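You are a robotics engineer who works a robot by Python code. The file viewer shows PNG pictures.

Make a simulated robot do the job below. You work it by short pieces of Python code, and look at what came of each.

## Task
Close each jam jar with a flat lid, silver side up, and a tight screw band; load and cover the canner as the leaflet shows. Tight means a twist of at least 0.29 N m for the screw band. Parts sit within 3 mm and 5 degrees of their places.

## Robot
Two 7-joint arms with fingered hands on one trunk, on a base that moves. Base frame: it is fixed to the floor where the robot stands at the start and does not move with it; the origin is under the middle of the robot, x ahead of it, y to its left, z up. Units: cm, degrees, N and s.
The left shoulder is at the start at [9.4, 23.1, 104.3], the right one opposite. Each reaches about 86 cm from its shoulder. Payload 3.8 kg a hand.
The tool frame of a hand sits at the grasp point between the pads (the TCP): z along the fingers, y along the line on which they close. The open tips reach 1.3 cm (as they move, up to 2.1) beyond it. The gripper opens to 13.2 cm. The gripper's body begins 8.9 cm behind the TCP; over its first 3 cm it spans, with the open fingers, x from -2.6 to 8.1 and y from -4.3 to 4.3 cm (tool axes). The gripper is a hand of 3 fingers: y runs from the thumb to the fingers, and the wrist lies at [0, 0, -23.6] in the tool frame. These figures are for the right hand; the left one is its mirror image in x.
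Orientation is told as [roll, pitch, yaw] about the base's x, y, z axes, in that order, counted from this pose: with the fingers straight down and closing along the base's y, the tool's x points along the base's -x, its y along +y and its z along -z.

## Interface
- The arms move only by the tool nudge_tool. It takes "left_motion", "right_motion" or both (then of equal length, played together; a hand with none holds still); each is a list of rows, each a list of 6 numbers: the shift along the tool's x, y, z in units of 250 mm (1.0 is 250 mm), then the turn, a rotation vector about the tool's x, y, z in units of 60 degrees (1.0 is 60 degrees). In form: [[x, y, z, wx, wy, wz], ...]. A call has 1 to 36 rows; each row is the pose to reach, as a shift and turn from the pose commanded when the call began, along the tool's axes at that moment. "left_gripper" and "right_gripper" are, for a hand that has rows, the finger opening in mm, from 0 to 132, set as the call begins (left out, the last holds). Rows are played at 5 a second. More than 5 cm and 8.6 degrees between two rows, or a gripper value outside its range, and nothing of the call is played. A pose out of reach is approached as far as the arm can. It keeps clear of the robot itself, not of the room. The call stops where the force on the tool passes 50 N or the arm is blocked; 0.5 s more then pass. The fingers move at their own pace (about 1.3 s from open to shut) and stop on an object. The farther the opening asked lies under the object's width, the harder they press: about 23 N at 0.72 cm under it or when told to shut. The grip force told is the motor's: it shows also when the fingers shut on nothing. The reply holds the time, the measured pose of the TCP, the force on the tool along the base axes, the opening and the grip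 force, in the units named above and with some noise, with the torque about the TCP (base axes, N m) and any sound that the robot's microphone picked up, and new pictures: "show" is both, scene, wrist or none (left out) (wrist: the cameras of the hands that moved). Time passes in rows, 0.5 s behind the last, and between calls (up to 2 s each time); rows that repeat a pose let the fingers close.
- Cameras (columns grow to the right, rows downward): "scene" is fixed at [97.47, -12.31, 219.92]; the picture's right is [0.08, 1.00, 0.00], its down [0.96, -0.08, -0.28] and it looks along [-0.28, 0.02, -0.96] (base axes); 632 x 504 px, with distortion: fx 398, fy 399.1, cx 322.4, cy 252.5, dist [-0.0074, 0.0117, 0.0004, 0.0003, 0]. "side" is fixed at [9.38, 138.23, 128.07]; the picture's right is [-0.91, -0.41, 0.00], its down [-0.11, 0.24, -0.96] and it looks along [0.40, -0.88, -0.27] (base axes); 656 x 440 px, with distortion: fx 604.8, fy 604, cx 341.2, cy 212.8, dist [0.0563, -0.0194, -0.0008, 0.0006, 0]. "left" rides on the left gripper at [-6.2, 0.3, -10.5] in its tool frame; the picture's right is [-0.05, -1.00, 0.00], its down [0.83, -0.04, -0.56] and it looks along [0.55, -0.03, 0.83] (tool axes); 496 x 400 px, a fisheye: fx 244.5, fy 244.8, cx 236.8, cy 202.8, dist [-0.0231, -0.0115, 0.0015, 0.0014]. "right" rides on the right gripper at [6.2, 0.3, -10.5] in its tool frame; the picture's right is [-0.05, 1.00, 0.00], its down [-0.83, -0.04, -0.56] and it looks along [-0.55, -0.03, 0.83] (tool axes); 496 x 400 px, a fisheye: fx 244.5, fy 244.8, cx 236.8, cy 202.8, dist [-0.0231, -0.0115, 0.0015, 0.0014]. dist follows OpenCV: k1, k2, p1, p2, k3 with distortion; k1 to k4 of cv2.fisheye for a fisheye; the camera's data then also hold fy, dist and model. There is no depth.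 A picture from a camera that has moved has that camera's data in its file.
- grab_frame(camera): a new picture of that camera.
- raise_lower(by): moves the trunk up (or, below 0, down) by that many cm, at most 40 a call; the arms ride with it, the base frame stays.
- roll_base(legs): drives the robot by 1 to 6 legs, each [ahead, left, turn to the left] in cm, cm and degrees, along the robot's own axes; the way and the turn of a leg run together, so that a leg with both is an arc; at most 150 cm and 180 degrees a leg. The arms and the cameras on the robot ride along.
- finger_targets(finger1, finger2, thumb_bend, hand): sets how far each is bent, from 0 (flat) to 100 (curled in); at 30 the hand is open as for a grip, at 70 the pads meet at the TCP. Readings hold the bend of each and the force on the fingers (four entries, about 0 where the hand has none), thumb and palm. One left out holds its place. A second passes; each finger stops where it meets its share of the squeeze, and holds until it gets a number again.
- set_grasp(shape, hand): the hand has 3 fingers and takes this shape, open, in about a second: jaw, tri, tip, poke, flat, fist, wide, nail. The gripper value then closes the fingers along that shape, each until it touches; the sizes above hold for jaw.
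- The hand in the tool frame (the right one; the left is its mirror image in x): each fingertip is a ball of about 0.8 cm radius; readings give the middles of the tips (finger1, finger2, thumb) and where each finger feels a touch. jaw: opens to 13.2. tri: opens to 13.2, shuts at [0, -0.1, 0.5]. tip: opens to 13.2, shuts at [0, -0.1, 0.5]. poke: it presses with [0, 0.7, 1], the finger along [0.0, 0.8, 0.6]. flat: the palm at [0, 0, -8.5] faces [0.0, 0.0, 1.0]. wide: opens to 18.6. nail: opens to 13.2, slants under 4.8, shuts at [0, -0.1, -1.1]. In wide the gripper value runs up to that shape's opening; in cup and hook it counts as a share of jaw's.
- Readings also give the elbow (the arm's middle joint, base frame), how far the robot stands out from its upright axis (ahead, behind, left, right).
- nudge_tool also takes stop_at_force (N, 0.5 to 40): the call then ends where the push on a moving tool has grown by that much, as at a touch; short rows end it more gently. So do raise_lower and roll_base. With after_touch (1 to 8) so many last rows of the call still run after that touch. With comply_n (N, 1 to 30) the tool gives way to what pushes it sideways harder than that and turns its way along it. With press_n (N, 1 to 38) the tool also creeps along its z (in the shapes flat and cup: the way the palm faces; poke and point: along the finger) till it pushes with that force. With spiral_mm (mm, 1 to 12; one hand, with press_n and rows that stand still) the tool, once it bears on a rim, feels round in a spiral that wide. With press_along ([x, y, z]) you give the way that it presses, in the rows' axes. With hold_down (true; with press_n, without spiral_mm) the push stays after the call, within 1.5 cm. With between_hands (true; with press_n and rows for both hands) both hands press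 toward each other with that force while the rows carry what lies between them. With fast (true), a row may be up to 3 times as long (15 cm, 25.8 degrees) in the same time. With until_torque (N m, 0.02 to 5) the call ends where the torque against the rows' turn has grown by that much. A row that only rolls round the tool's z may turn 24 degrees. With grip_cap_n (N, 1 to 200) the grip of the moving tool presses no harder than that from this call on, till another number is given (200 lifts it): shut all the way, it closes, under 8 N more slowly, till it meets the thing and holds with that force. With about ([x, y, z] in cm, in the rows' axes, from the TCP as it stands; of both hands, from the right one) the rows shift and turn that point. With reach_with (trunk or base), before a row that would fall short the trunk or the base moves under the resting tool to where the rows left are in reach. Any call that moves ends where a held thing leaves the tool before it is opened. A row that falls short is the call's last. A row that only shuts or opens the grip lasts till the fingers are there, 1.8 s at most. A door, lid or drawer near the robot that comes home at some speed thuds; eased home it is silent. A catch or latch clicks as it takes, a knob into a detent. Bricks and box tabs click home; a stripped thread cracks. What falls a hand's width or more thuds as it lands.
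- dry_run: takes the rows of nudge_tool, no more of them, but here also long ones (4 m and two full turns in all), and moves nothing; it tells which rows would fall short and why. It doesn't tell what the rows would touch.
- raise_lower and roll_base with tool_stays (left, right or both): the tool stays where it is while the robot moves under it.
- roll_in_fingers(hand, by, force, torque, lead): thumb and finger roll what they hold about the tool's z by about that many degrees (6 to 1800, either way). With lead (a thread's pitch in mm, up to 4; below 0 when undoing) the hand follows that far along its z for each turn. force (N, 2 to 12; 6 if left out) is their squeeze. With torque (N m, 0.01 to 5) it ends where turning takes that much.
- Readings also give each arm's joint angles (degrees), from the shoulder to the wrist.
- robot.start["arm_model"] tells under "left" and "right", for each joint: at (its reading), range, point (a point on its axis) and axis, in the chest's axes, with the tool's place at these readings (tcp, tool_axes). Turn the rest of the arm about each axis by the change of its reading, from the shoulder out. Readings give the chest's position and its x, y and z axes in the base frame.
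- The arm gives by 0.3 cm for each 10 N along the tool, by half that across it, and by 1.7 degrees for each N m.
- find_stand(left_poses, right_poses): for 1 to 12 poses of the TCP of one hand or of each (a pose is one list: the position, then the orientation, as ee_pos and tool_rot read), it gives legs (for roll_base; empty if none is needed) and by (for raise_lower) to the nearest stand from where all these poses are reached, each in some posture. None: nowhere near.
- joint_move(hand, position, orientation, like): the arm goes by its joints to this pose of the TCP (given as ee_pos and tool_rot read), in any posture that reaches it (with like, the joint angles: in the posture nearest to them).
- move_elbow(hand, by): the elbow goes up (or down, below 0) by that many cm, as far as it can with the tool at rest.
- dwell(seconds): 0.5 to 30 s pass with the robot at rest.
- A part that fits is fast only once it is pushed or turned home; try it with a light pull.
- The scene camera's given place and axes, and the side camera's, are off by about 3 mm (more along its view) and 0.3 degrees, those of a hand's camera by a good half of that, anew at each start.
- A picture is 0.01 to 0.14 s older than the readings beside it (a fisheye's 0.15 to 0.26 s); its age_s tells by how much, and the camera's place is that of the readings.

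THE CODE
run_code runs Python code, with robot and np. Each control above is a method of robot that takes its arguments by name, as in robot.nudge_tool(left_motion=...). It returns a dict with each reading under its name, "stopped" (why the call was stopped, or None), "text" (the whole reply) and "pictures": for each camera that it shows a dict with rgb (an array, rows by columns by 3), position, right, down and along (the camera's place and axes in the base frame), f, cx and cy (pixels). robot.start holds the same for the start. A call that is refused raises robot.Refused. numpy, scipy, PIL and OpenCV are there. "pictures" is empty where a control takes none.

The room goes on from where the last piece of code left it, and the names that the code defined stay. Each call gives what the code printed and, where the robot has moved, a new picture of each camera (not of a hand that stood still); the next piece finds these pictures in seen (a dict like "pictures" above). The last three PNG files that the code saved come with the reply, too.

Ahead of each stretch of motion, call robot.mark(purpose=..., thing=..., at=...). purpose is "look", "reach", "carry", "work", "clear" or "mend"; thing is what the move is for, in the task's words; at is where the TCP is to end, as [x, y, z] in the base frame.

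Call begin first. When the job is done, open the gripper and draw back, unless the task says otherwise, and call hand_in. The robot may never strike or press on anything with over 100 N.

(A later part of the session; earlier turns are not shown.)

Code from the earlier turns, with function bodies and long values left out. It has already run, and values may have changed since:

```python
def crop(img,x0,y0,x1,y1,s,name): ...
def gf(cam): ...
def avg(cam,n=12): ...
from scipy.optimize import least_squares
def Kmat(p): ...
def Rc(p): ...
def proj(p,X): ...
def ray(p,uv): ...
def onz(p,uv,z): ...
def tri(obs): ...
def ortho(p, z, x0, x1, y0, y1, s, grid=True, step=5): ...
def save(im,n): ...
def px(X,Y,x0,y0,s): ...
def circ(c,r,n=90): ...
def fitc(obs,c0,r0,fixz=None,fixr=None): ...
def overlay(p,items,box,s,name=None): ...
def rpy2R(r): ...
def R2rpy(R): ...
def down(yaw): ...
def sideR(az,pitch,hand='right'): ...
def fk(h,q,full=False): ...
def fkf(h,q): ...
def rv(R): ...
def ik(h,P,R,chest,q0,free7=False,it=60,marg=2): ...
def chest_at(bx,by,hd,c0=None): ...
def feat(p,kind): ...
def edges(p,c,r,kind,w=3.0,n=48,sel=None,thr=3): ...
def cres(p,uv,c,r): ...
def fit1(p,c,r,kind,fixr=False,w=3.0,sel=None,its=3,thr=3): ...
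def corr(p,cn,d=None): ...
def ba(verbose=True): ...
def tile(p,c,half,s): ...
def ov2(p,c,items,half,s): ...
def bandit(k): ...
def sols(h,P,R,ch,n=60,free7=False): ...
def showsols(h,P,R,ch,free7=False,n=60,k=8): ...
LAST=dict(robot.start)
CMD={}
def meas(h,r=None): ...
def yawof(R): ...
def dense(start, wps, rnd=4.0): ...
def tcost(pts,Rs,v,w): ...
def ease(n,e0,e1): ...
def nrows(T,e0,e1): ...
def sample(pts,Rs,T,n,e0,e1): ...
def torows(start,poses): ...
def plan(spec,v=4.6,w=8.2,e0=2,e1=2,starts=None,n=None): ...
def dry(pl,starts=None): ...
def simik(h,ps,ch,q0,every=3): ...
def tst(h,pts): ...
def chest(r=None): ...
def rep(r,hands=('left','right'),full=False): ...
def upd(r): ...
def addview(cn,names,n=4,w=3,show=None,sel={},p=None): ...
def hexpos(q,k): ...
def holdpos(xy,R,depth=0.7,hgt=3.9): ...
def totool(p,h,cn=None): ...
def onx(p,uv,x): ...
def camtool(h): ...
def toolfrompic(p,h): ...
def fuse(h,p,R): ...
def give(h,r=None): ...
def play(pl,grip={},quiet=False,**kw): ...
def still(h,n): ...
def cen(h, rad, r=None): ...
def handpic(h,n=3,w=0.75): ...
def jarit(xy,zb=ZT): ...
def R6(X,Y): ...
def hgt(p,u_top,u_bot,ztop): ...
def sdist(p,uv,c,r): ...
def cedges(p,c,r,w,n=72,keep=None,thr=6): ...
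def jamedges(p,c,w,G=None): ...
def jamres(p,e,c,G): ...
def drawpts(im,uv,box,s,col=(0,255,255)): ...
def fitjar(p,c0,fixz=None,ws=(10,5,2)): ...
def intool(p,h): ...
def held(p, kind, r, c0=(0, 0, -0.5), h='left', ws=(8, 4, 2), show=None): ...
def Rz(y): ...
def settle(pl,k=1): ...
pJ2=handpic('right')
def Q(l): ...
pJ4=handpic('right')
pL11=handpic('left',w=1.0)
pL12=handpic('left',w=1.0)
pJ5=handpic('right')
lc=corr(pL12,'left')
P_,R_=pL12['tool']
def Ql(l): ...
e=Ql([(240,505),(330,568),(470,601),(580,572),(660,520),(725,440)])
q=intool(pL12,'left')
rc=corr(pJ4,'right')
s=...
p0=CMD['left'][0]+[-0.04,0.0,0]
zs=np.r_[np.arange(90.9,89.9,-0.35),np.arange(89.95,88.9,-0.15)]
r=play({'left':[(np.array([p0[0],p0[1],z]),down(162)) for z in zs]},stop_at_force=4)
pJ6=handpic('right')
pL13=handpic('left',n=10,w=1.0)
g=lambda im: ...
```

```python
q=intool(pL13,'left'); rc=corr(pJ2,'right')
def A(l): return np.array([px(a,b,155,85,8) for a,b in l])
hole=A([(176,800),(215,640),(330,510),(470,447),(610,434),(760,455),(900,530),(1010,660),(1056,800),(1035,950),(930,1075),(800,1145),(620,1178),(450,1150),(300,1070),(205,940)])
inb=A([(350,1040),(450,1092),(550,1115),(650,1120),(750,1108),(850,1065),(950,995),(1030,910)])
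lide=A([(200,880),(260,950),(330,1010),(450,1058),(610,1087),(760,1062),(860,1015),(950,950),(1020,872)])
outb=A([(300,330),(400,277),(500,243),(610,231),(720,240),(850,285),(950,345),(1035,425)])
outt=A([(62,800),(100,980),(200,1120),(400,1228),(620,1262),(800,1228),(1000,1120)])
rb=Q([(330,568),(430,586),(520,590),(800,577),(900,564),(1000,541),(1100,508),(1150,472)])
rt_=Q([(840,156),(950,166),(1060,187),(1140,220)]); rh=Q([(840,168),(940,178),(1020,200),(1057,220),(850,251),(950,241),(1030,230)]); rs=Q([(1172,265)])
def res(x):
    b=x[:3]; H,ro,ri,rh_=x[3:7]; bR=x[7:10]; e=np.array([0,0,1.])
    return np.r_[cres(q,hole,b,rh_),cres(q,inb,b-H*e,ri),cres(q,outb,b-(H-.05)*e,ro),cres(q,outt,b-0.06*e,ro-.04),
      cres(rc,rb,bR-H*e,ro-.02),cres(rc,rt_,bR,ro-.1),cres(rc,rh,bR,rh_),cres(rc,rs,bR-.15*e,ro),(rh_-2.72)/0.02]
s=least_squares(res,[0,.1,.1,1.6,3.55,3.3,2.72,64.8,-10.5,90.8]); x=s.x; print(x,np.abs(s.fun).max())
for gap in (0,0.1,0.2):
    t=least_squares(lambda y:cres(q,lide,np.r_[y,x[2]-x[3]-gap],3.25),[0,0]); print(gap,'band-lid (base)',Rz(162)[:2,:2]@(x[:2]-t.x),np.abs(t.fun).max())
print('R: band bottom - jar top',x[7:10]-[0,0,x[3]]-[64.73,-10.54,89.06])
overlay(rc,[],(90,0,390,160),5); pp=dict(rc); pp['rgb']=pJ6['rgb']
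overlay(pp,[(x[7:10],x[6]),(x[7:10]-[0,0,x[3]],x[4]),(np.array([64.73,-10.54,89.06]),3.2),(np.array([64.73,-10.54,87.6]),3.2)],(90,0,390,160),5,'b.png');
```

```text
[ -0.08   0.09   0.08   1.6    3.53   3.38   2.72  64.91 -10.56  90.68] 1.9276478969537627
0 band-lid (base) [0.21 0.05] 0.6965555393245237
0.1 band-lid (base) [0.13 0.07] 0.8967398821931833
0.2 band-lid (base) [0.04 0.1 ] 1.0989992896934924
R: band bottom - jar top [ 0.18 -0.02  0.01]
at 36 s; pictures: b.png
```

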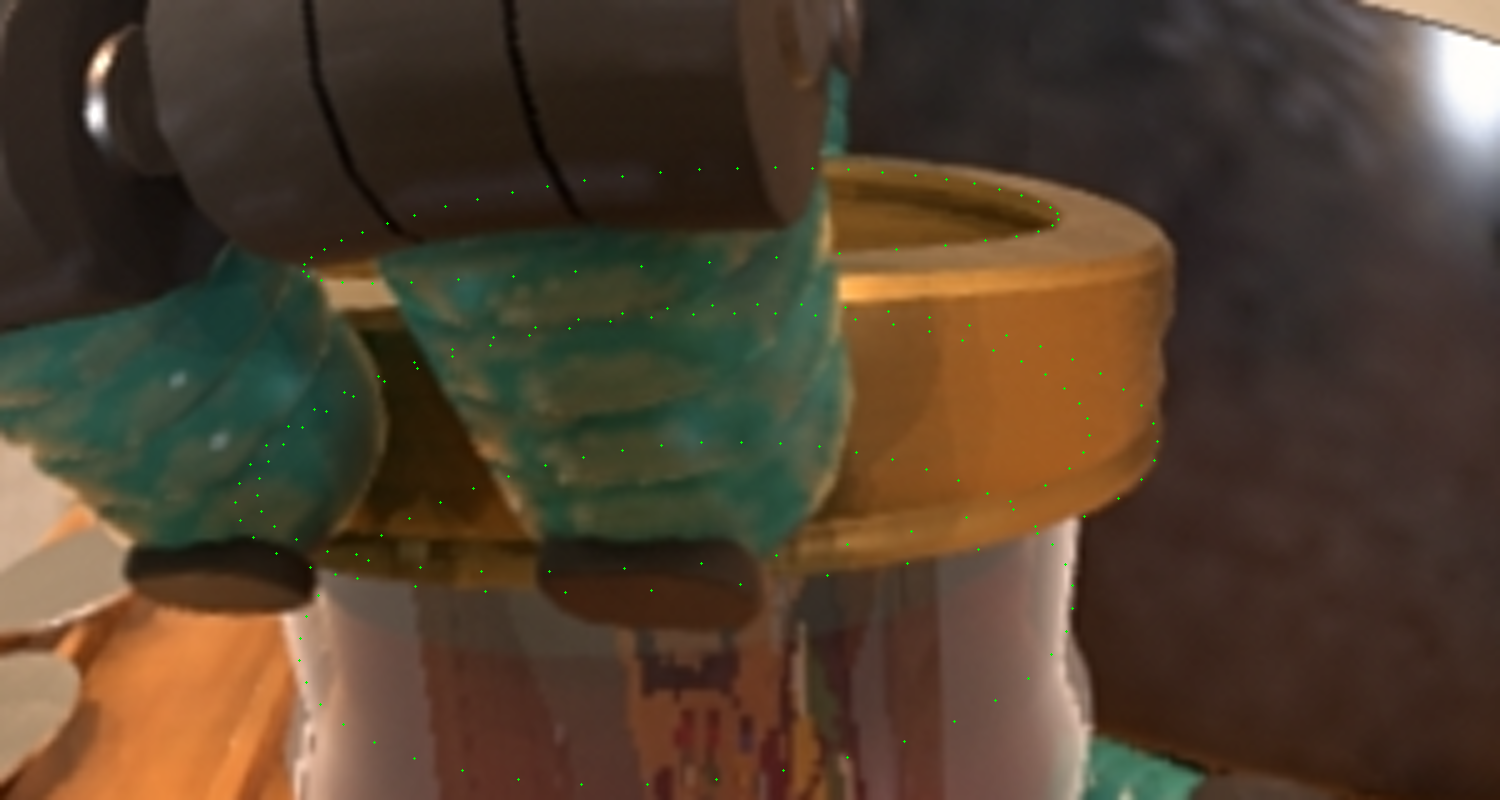

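```python
p0=CMD['left'][0]; Rr=CMD['left'][1]
ps=[(p0+[-0.03,0,0.2],Rr),(p0+[-0.19,-0.03,0.2],Rr)]+[(p0+[-0.19,-0.03,z],Rr) for z in np.arange(0.05,-1.8,-0.2)]
r=play({'left':ps},stop_at_force=4)
print(LAST['right_wrist_force'],CMD['left'][0])
pJ7=handpic('right'); crop(pJ7['rgb'],90,0,390,160,5,'b.png')
pL14=handpic('left',n=6,w=1.0);crop(g(pL14['rgb']),155,85,315,250,6,'a.png')
```

```text
t 37.7 stopped: stopped in row 7 (left hand): the force on the tool changed by as much as was asked; the commanded pose now lies on the row's line, as far along as the tool got
  L [ 64.52 -10.48  90.55] [0.2, 0.2, 161.9] err [-0.02 -0.16  1.62] [-0.3 -0.1 -0.1] F [-0.6, 0.4, 0.4] T [-0.05, 0.0, -0.02]
    open 6.26 grip 18.3 ff [9.1, 9.9] [18.7, 0.0] tips [[-1.14, 4.03, 0.49], [1.19, 4.1, 0.49], [0.06, -4.0, 0.41]] q [150, 43, -98, 104, -61, 74, 156] elb [59, 18, 121]
   * left_touch : [[-1.03, 3.44, 0.53], [0.85, 3.6, 0.5], [0.09, -3.39, 0.24]]
   * right_touch : [[1.15, 3.18, 0.52], [-1.15, 3.18, 0.58], [0.01, -3.69, 0.39]]
   * left joints allow a turn about the tool's z of : [330.0, -30.0]
[0.2, -0.8, 0.3] [ 64.53 -10.49  90.54]
at 38 s; pictures: scene, side, b.png, a.png
```

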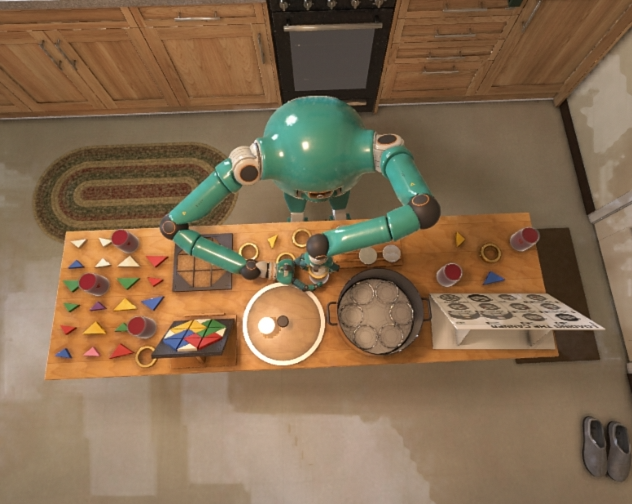

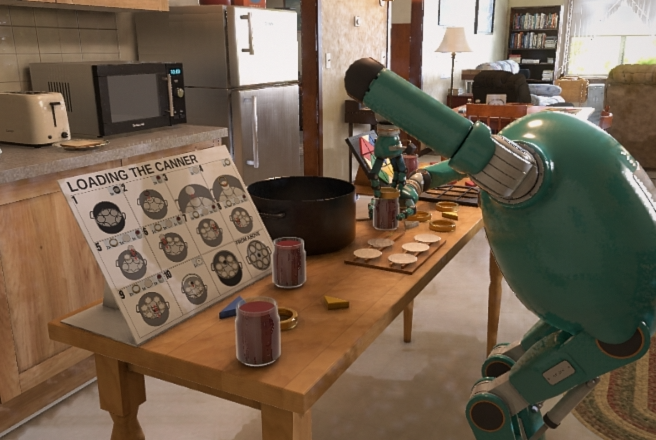

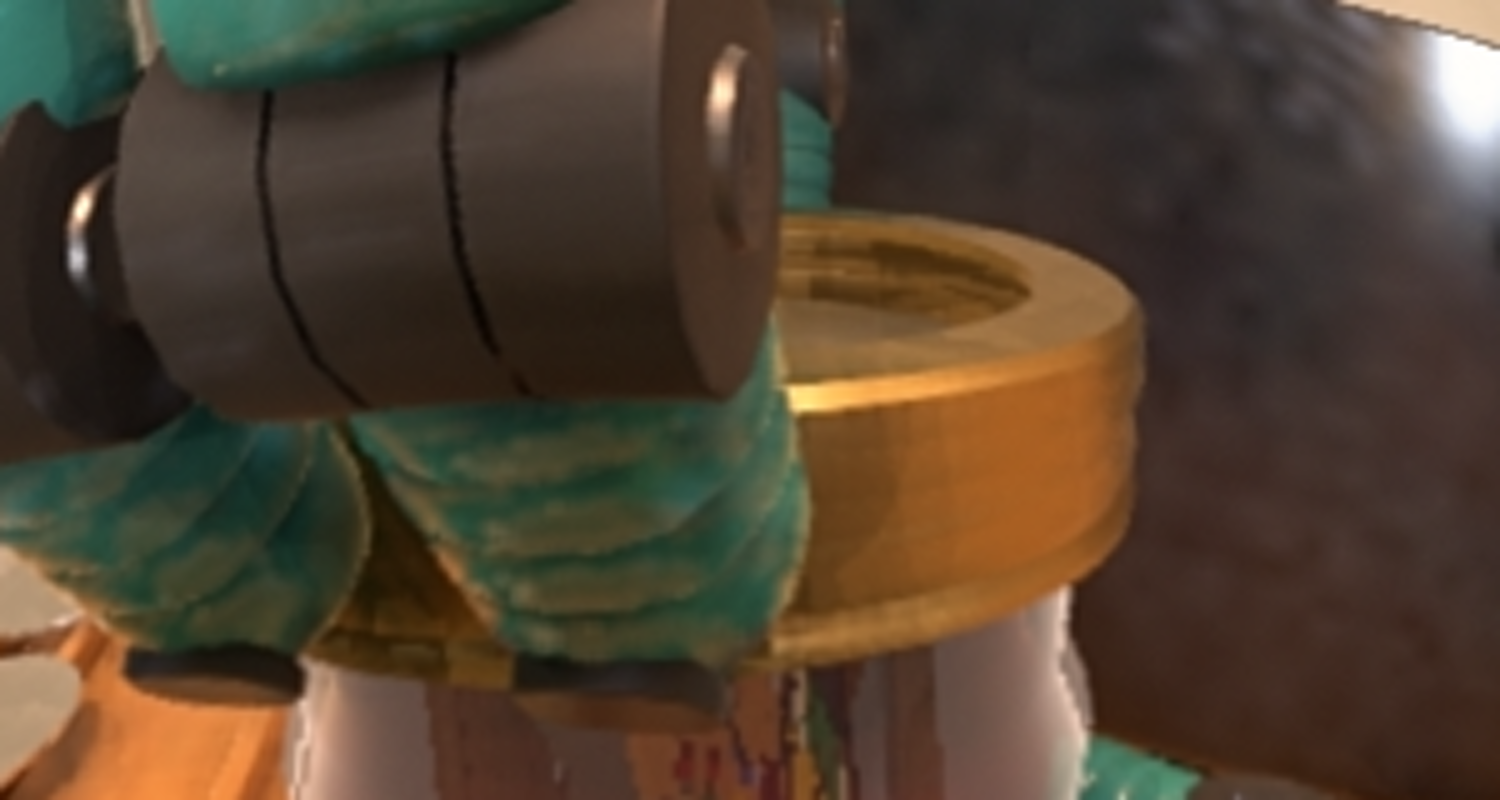

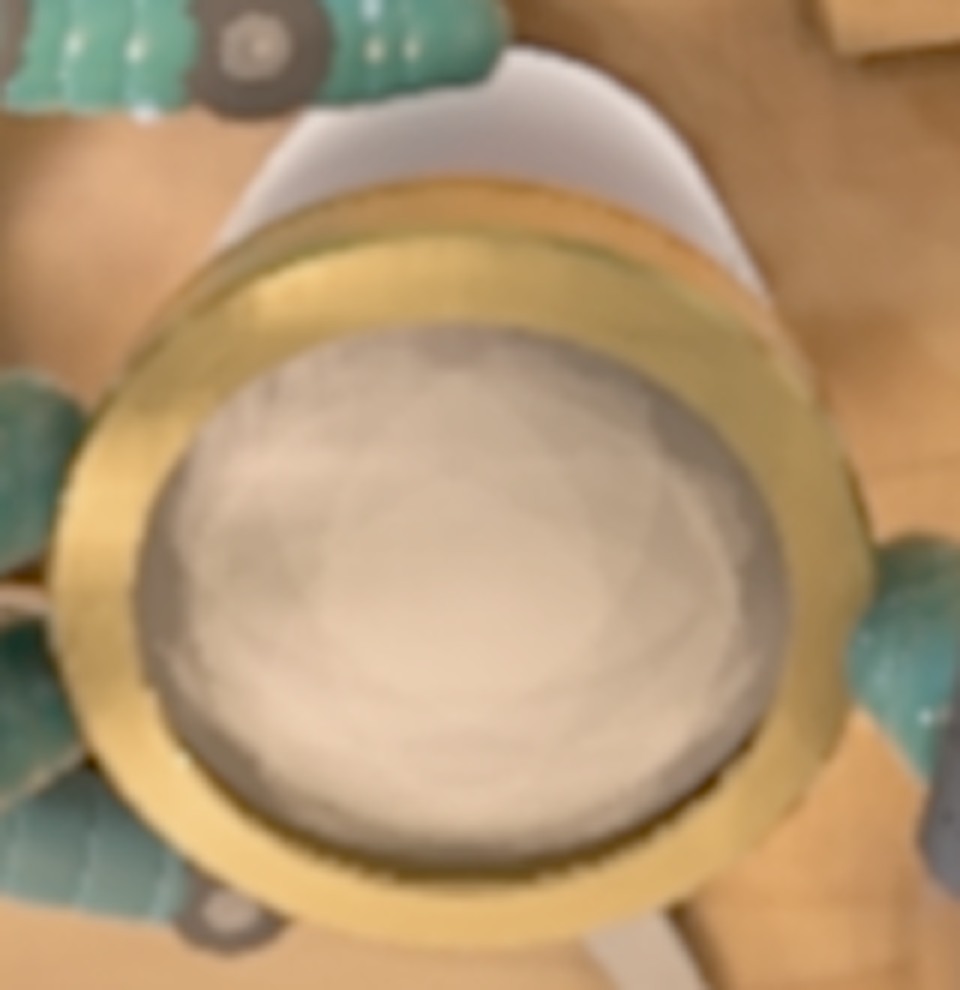

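```python
BG=dict(H=1.6,ro=3.53,rh=2.72)
def fitbandR(rc,rb,rt_,rh,rs):
    e=np.array([0,0,1.])
    s=least_squares(lambda b:np.r_[cres(rc,Q(rb),b-1.6*e,3.51),cres(rc,Q(rt_),b,3.43),cres(rc,Q(rh),b,2.72),cres(rc,Q(rs),b-.15*e,3.53)],[64.8,-10.5,90.3]); return s.x,np.abs(s.fun).max()
b,e=fitbandR(rc,[(320,660),(420,680),(500,688),(770,673),(900,653),(1000,622),(1090,573)],[(800,210),(900,215),(1000,237),(1090,268)],[(800,222),(900,230),(980,255),(1030,290),(800,350),(900,340),(1000,315)],[(1142,325)])
print(b,e,b-[64.73,-10.54,89.06])
p=handpic('right'); print(np.abs(p['rgbf']-pJ7['rgbf']).mean(),p['age_s'],toolfrompic(gf('left'),'left')[0])
print(LAST['text'] if 'text' in LAST else '')
```

```text
[ 64.7  -10.63  90.12] 1.0403375124648133 [-0.03 -0.09  1.06]
4.2949195 0.196 [ 64.64 -10.62  90.48]
time_s: 37.7
left_ee_pos: [64.52, -10.48, 90.55]
left_tool_rot: [0.2, 0.2, 161.9]
left_wrist_force: [-0.6, 0.4, 0.4]
left_wrist_torque: [-0.05, 0.0, -0.02]
left_opening: 6.26
left_finger_force: 18.3
left_shape: jaw
left_bend: [51.0, 50.0, 51.0]
left_finger forces: [9.1, 9.9, 0.1, 0.0, 18.7, 0.0]
left_fingertips: [[-1.14, 4.03, 0.49], [1.19, 4.1, 0.49], [0.06, -4.0, 0.41]]
left_touch: [[-1.03, 3.44, 0.53], [0.85, 3.6, 0.5], [0.09, -3.39, 0.24]]
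left_joint angles: [150.3, 43.1, -98.1, 103.9, -60.7, 74.3, 156.3]
left_elbow: [58.89, 18.48, 120.87]
right_ee_pos: [64.82, -10.69, 83.51]
right_tool_rot: [1.3, 77.9, -94.0]
right_wrist_force: [0.2, -0.8, 0.3]
right_wrist_torque: [-0.03, -0.01, -0.02]
right_opening: 6.25
right_finger_force: 15.3
right_shape: jaw
right_bend: [52.0, 52.0, 49.0]
right_finger forces: [7.9, 8.3, 0.1, 0.0, 16.1, 0.0]
right_fingertips: [[1.2, 3.71, 0.51], [-1.15, 3.82, 0.49], [0.01, -4.33, 0.41]]
right_touch: [[1.15, 3.18, 0.52], [-1.15, 3.18, 0.58], [0.01, -3.69, 0.39]]
right_joint angles: [62.5, 73.2, -48.0, 123.1, 140.7, -22.6, 13.5]
right_elbow: [46.93, -58.56, 92.54]
left joints allow a turn about the tool's z of: [330.0, -30.0]
trunk travel left (down, up): [-32.7, 15.4]
robot x, y, heading: [21.94, -7.8, 0.3]
stands out: [49.6, 28.3, 32.4, 57.3]
chest position: [26.88, -8.08, 102.64]
chest axes: [[0.8592, 0.0, -0.5116], [0.0, 1.0, 0.0], [0.5116, 0.0, 0.8592]]
stopped in row 7 (left hand): the force on the tool changed by as much as was asked; the commanded pose now lies on the row's line, as far along as the tool got
at 38 s; pictures: none, as the robot has not moved
```

```python
pJ8=handpic('right'); crop(pJ8['rgb'],90,0,390,160,5,'b.png')
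pL15=handpic('left',n=6,w=1.0);crop(g(pL15['rgb']),155,85,315,250,6,'a.png')
```

```text
at 38 s; pictures: b.png, a.png
```

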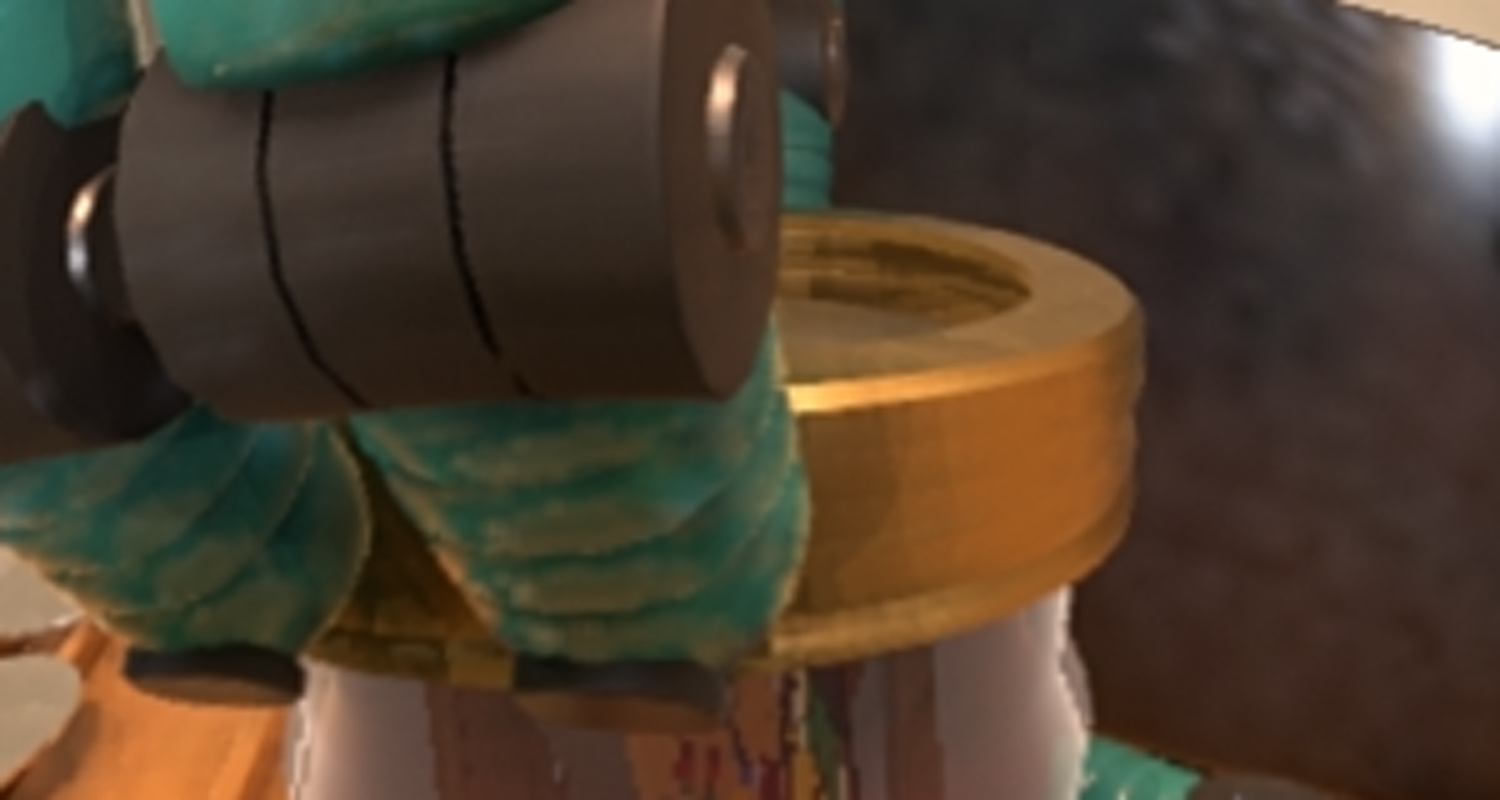

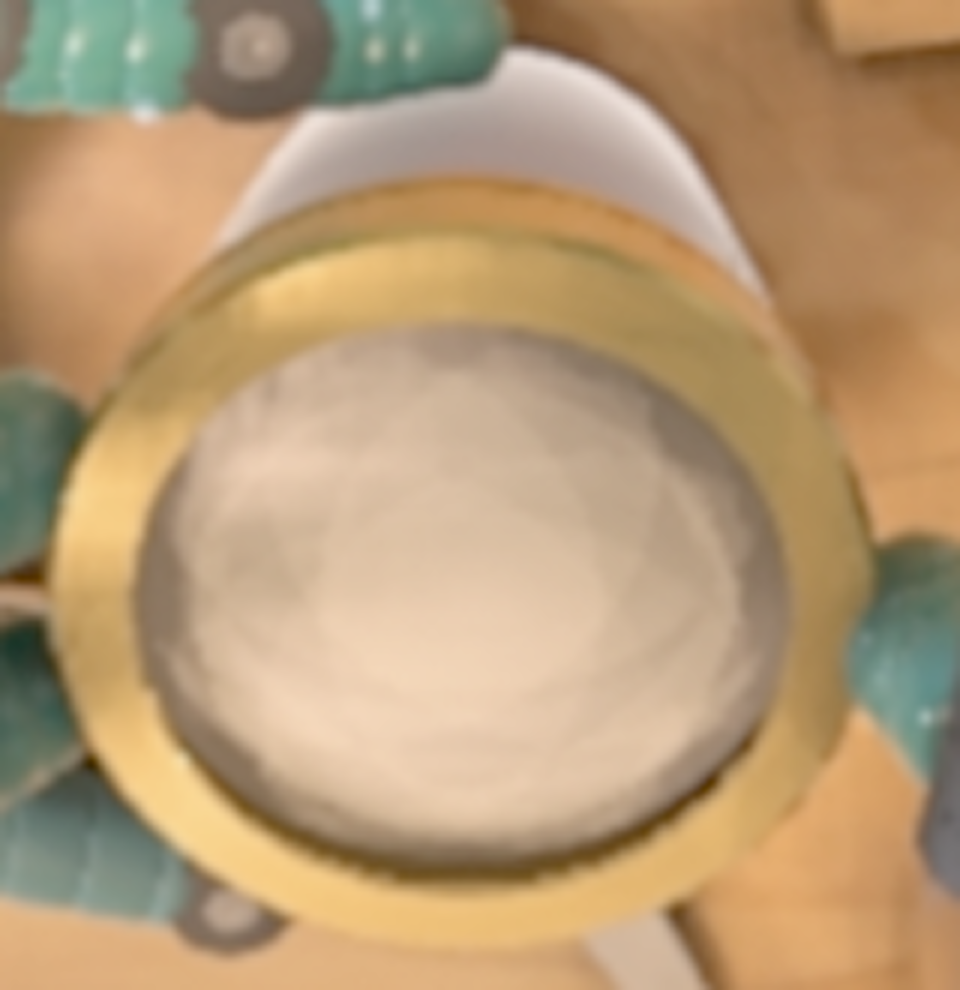

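```python
p0=CMD['left'][0]; Rr=CMD['left'][1]
robot.mark(purpose='work',thing='screw band',at=[float(p0[0]),float(p0[1]),89.3])
r=play({'left':[(p0+[0,0.02,0],Rr)]*5},press_n=5)
print(LAST['right_wrist_force'],CMD['left'][0],LAST['chest position']); print(r['text'].split('chest axes')[1])
pJ9=handpic('right'); crop(pJ9['rgb'],90,0,390,160,5,'b.png')
```

```text
t 38.9 stopped: None
  L [ 64.55 -10.36  90.16] [0.3, 0.3, 162.0] err [ 0.02  0.11 -0.38] [-0.4 -0.2 -0. ] F [-0.2, 1.6, 4.2] T [-0.11, 0.06, -0.03]
    open 6.26 grip 18.6 ff [8.9, 10.2] [19.9, 0.1] tips [[-1.14, 4.03, 0.49], [1.19, 4.1, 0.49], [0.06, -4.0, 0.41]] q [150, 43, -98, 104, -61, 74, 156] elb [59, 18, 121]
   * left_mean force : [0.25, 0.92, 2.82]
   * left_touch : [[-0.96, 3.5, 0.47], [0.9, 3.62, 0.46], [-0.04, -3.46, 0.23]]
   * right_mean force : [-0.33, -0.95, 0.08]
   * right_touch : [[1.03, 3.16, 0.52], [-1.18, 3.18, 0.54], [-0.04, -3.66, 0.54]]
   * left joints allow a turn about the tool's z of : [330.0, -30.0]
[-0.3, -2.0, -0.4] [ 64.55 -10.38  90.03] [26.87, -8.07, 102.64]
: [[0.8593, -0.0001, -0.5115], [0.0, 1.0, 0.0], [0.5115, 0.0, 0.8593]]
at 39 s; pictures: scene, left, side, b.png
```

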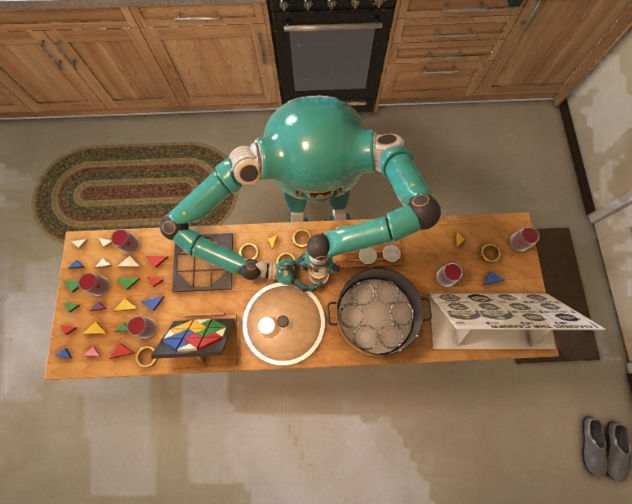

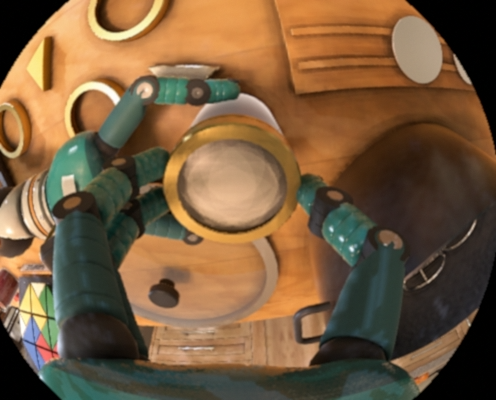

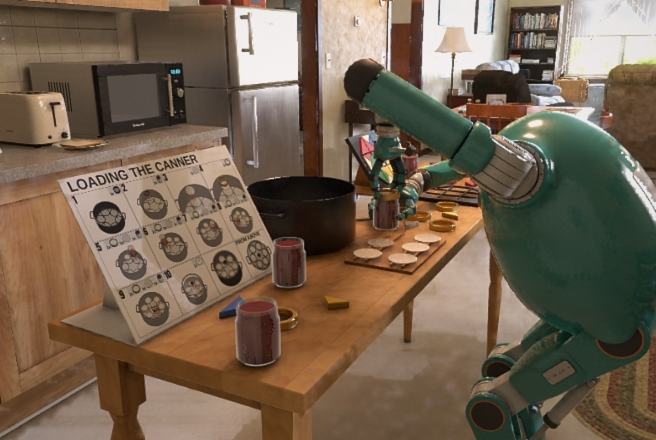

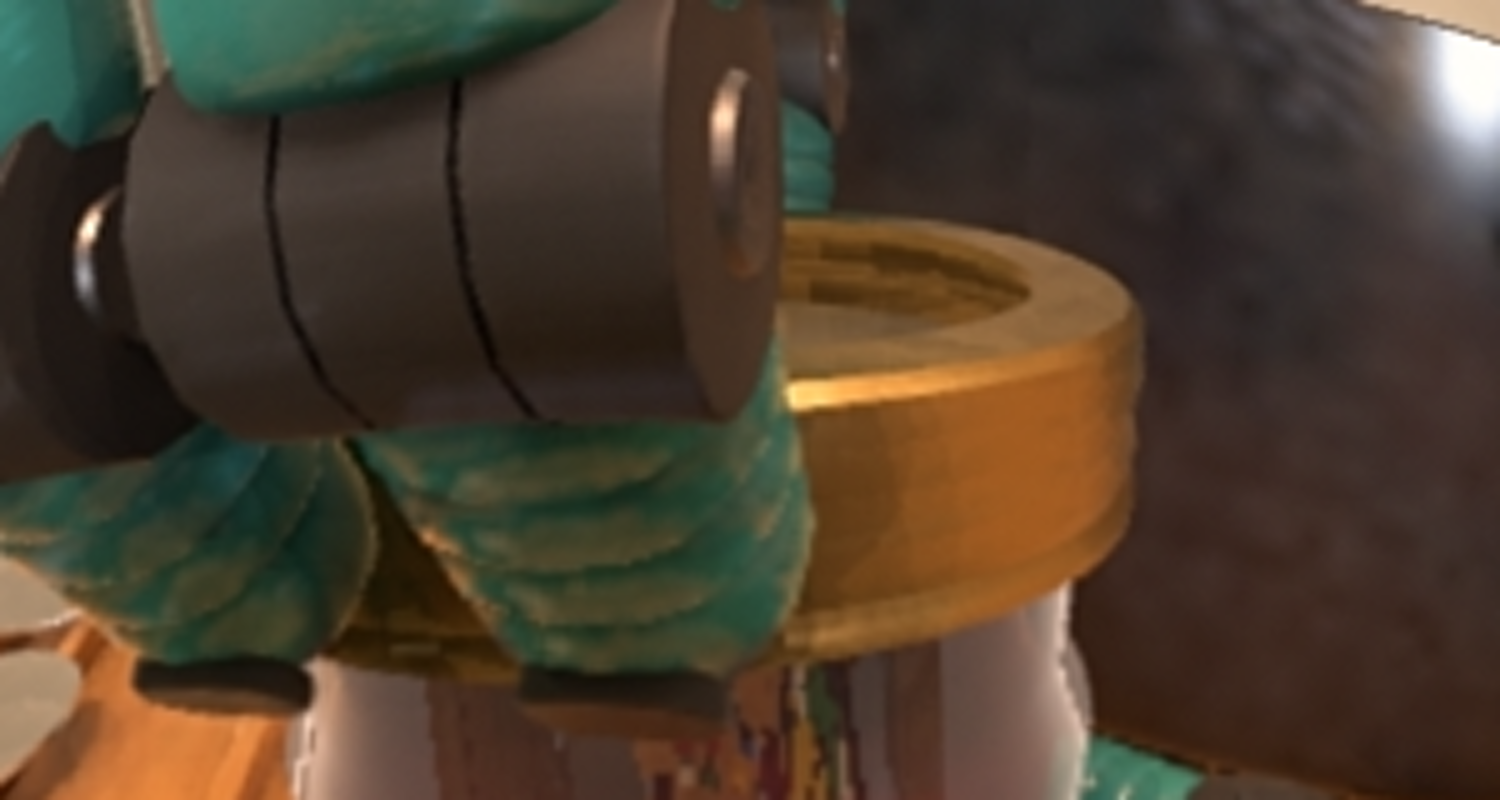

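```python
import re
def screw(steps,BH,press=5,tq=0.15,h='left',**kw):
    ang=np.cumsum(steps); p0,R0_=CMD[h]; ab=np.array([-BH[0],BH[1],0.]); C=p0+R0_@ab
    args={h+'_motion':[[0,0,0,0,0,float(a)/60] for a in ang],'about':[float(x) for x in ab]}
    if press: args['press_n']=press
    if tq: args['until_torque']=tq
    r=robot.nudge_tool(**args,**kw); upd(r)
    p,R=meas(h,r); y0=yawof(R0_); d=(y0-yawof(R))%360
    if d>ang[-1]+20: d-=360
    if not r['stopped']: Rn=R0_@Rz(ang[-1])
    else: Rn=R0_@Rz(d+1.7*r[h+'_wrist_torque'][2])
    pn=C-Rn@ab; pn[2]=p[2]-give(h,r)[2]; CMD[h]=(pn,Rn)
    print('turned %.1f'%d); rep(r); print(r['text'].split('chest axes')[1].split('\n')[1:])
    return r
BH=np.array([-0.07,0.10,0.08])
r=screw([6]+[12]*9+[6],BH)
pJ10=handpic('right'); crop(pJ10['rgb'],90,0,390,160,5,'b.png')
```

```text
turned 119.8
t 41.7 stopped: None
  L [ 64.71 -10.43  90.03] [0.0, -0.1, 42.2] err [0.   0.1  0.12] [ 0.1 -0.1  0.2] F [3.3, 0.2, 4.1] T [0.14, 0.11, 0.03]
    open 6.24 grip 17.8 ff [9.2, 10.3] [19.9, 0.0] tips [[-1.14, 4.03, 0.49], [1.19, 4.1, 0.49], [0.06, -4.0, 0.41]] q [136, 43, -81, 104, -72, 87, 42] elb [62, 19, 114]
  R [ 64.78 -10.72  83.52] [1.2, 77.9, -94.0] err [-0.05 -0.04  0.  ] [-0.  -0.1 -0. ] F [-2.2, -1.7, 0.3] T [-0.01, -0.05, -0.05]
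    open 6.36 grip 16.6 ff [6.9, 7.5] [16.1, 0.1] tips [[1.2, 3.71, 0.51], [-1.15, 3.82, 0.49], [0.01, -4.33, 0.41]] q [62, 73, -48, 123, 141, -23, 14] elb [47, -58, 93]
   * left_touch : [[-1.01, 3.5, 0.44], [0.84, 3.58, 0.51], [0.06, -3.37, 0.33]]
   * right_touch : [[1.07, 3.15, 0.44], [-1.22, 3.26, 0.54], [0.09, -3.79, 0.51]]
   * left joints allow a turn about the tool's z of : [210.0, -150.0]
[]
at 42 s; pictures: scene, left, side, b.png
```

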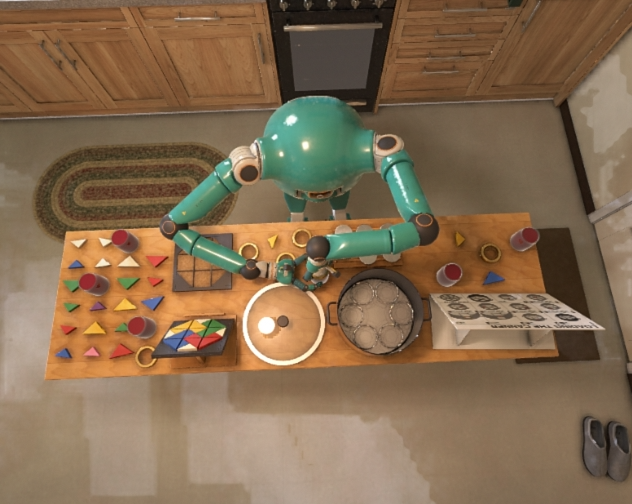

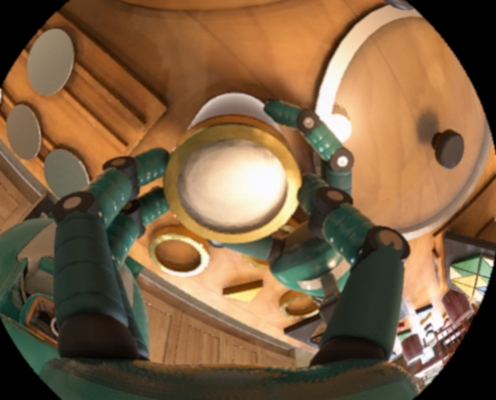

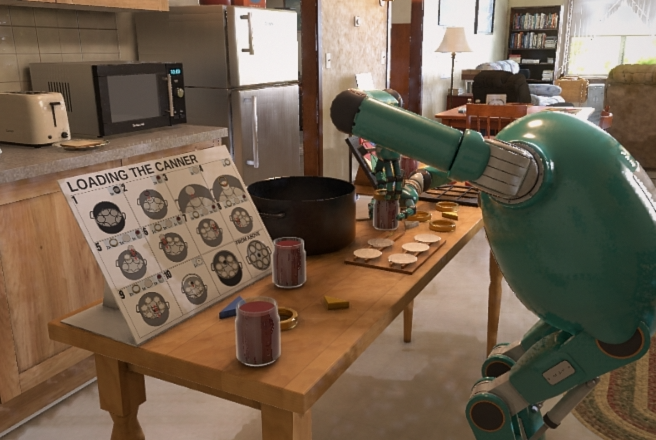

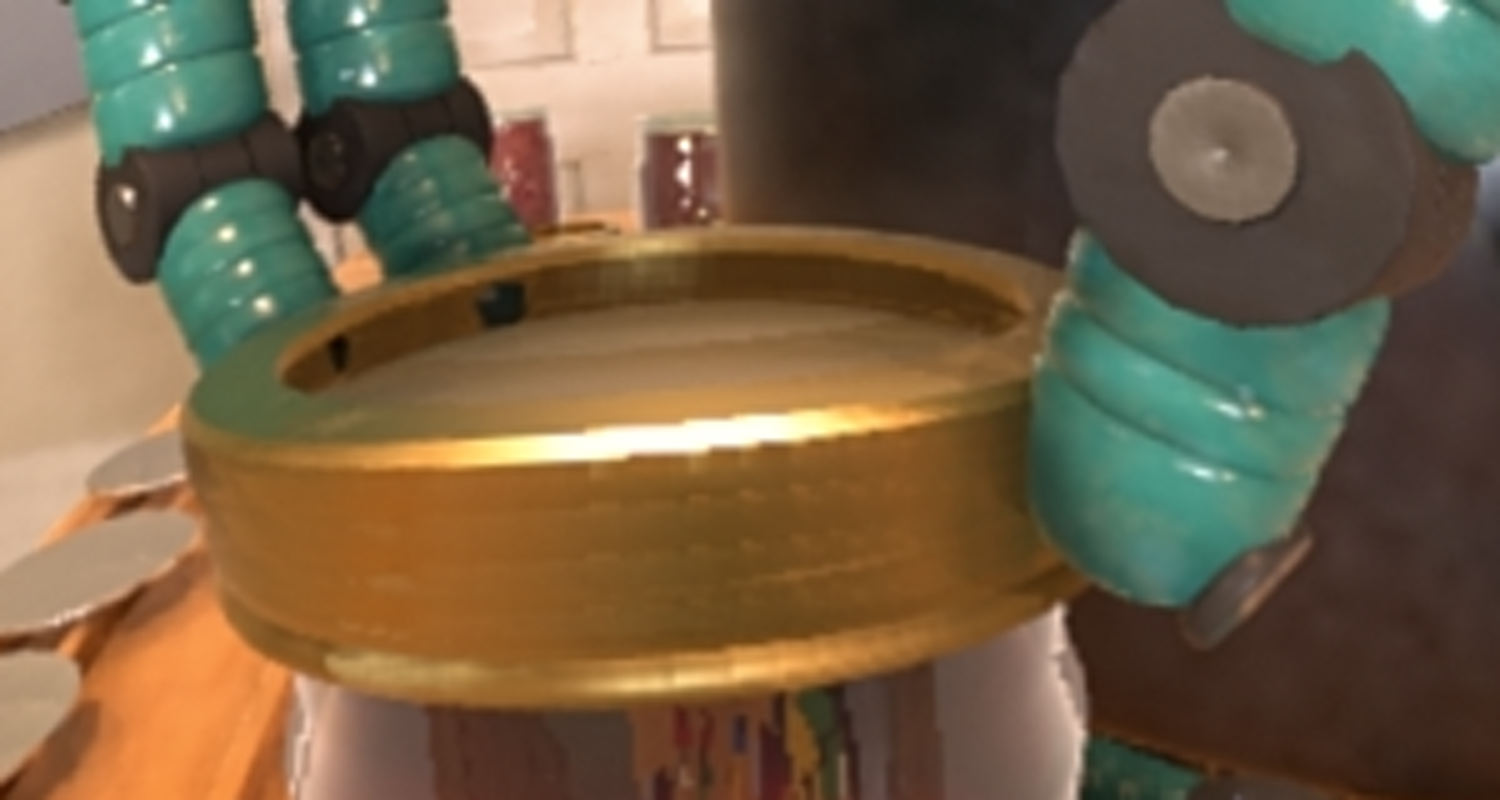

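```python
r=screw([7]*29,np.array([-0.05,0.07,0]),tq=0.15)
pJ11=handpic('right'); crop(pJ11['rgb'],90,0,390,160,5,'b.png')
```

```text
turned 203.0
t 48.0 stopped: None
  L [ 64.52 -10.34  89.53] [0.2, 0.0, -161.0] err [-0.03  0.12  0.14] [-0.2 -0.1 -0. ] F [-1.6, 0.7, 4.5] T [-0.09, -0.02, 0.06]
    open 6.22 grip 17.4 ff [8.5, 9.4] [18.9, 0.0] tips [[-1.14, 4.03, 0.49], [1.19, 4.1, 0.49], [0.06, -4.0, 0.41]] q [122, 38, -64, 104, -82, 101, -157] elb [63, 19, 107]
  R [ 64.83 -10.7   83.51] [1.0, 77.9, -94.1] err [-0.   -0.02 -0.01] [-0.  -0.   0.1] F [0.8, -1.2, -0.1] T [-0.03, 0.05, -0.07]
    open 6.3 grip 16.0 ff [8.1, 8.3] [15.3, 0.0] tips [[1.2, 3.71, 0.51], [-1.25, 3.69, 0.56], [0.01, -4.33, 0.41]] q [62, 73, -48, 123, 141, -22, 14] elb [47, -59, 93]
   * left_touch : [[-0.97, 3.5, 0.56], [0.85, 3.58, 0.52], [-0.03, -3.41, 0.24]]
   * right_touch : [[1.11, 3.15, 0.45], [-1.22, 3.26, 0.48], [0.01, -3.7, 0.53]]
   * left joints allow a turn about the tool's z of : [10.0, -350.0]
[]
at 48 s; pictures: scene, left, side, b.png
```

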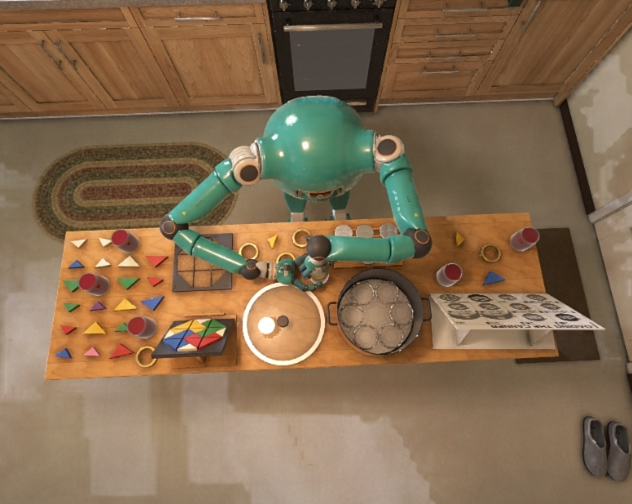

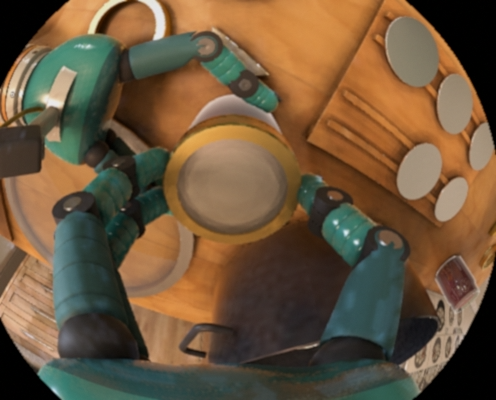

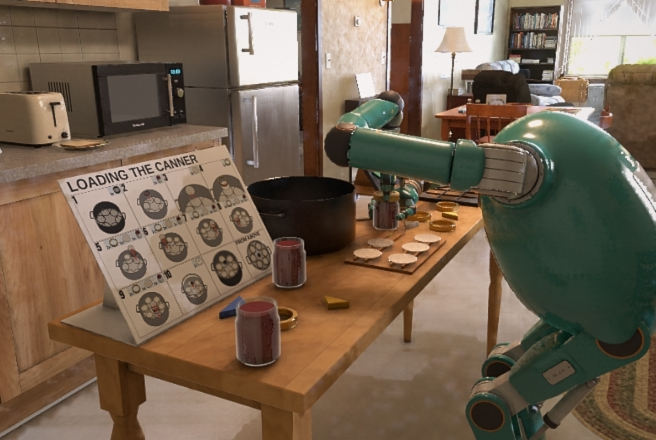

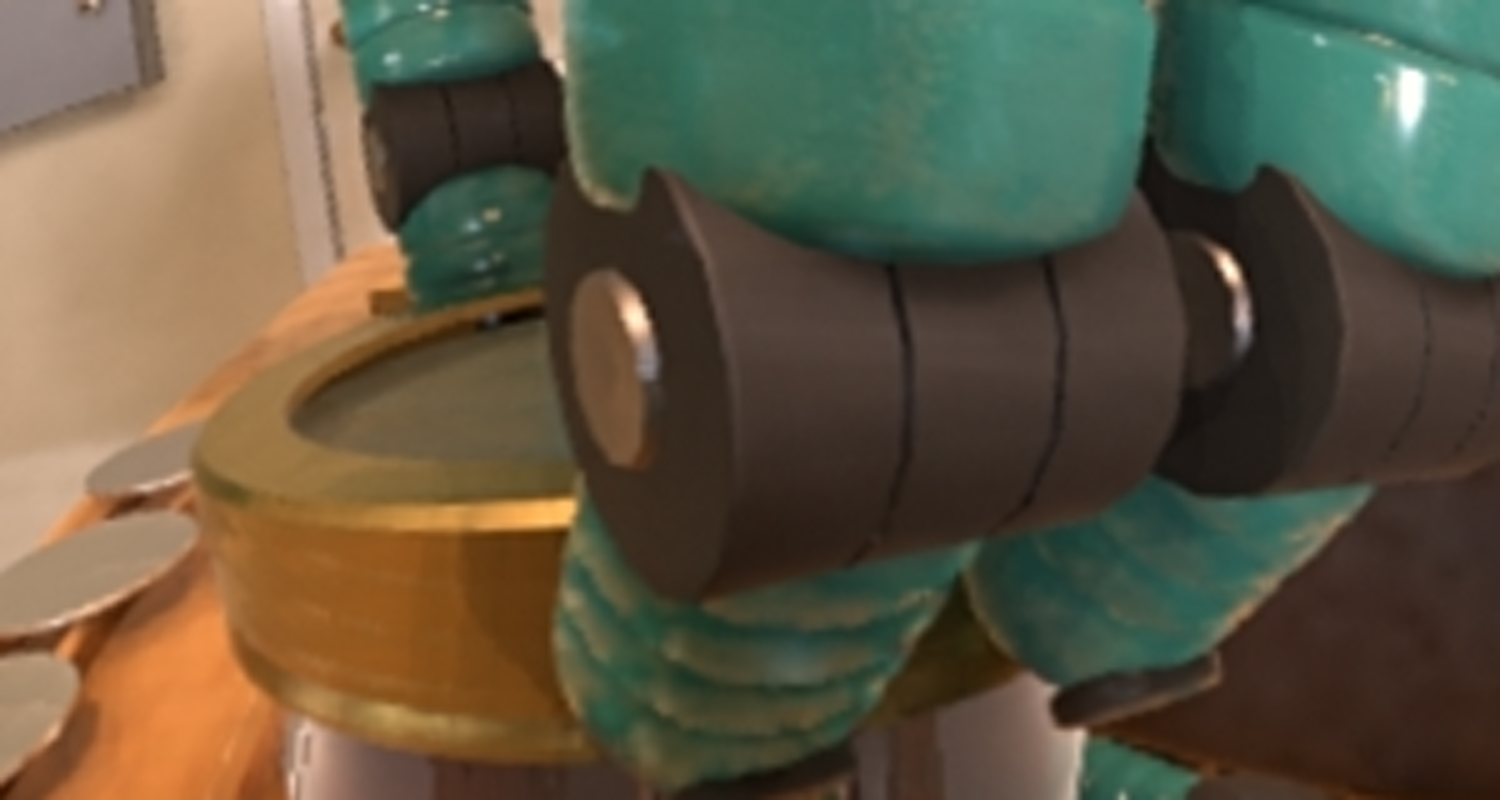

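```python
def regrip(back,BH,dz=0.14,h='left',opn=78,grip=57):
    p0,R0_=CMD[h]; ab=np.array([-BH[0],BH[1],0.]); C=p0+R0_@ab
    n=nrows(back/23.5,1,1); s=np.cumsum(ease(n,1,1)); s=s/s[-1]
    rows=[[0]*6]+[[0,0,0,0,0,-float(back*t)/60] for t in s]
    r=robot.nudge_tool(**{h+'_motion':rows,h+'_gripper':opn,'about':[float(x) for x in ab]}); upd(r)
    Rn=R0_@Rz(-back); CMD[h]=(C-Rn@ab,Rn); rep(r,(h,))
    r=play({h:[(CMD[h][0]+[0,0,dz],Rn)]*3},grip={h:grip})
    return r
r=regrip(165,np.array([-0.03,0.08,0]),dz=0.1)
pL16=handpic('left',w=1.0); print(held(pL16,'hole',2.72,c0=(0,0,0),show='a.png'))
```

```text
t 51.7 stopped: None
  L [ 64.71 -10.59  89.25] [0.0, -0.1, 4.2] err [ 0.07  0.01 -0.14] [ 0.  -0.1  0.2] F [0.4, 0.1, 0.9] T [0.02, 0.03, -0.01]
    open 7.74 grip 0.0 ff [0.0, 0.0] [0.0, 0.1] tips [[-1.19, 4.6, 0.51], [1.16, 4.75, 0.44], [0.0, -4.83, 0.53]] q [130, 41, -74, 104, -76, 92, 6] elb [63, 19, 111]
   * right_touch : [[1.1, 3.22, 0.46], [-1.16, 3.16, 0.49], [0.04, -3.76, 0.56]]
   * left joints allow a turn about the tool's z of : [180.0, -170.0]
t 52.8 stopped: None
  L [ 64.61 -10.54  89.42] [0.0, -0.1, 4.1] err [-0.03  0.06 -0.07] [ 0.  -0.1  0.1] F [-0.9, 0.8, 0.6] T [0.0, 0.01, 0.01]
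    open 6.33 grip 21.9 ff [10.9, 10.4] [20.2, 0.0] tips [[-1.2, 4.04, 0.55], [1.21, 4.02, 0.53], [0.1, -4.15, 0.37]] q [130, 41, -74, 104, -76, 92, 6] elb [63, 19, 111]
   * left_mean force : [-0.57, 1.0, -0.09]
   * left_touch : [[-1.14, 3.49, 0.58], [0.98, 3.47, 0.47], [-0.09, -3.45, 0.45]]
   * right_mean force : [0.02, -0.69, -0.16]
   * right_touch : [[1.14, 3.19, 0.5], [-1.18, 3.19, 0.45], [-0.03, -3.71, 0.49]]
   * left joints allow a turn about the tool's z of : [180.0, -170.0]
(array([0.14, 0.01, 0.58]), 48, 0.1)
at 53 s; pictures: scene, left, side, a.png
```

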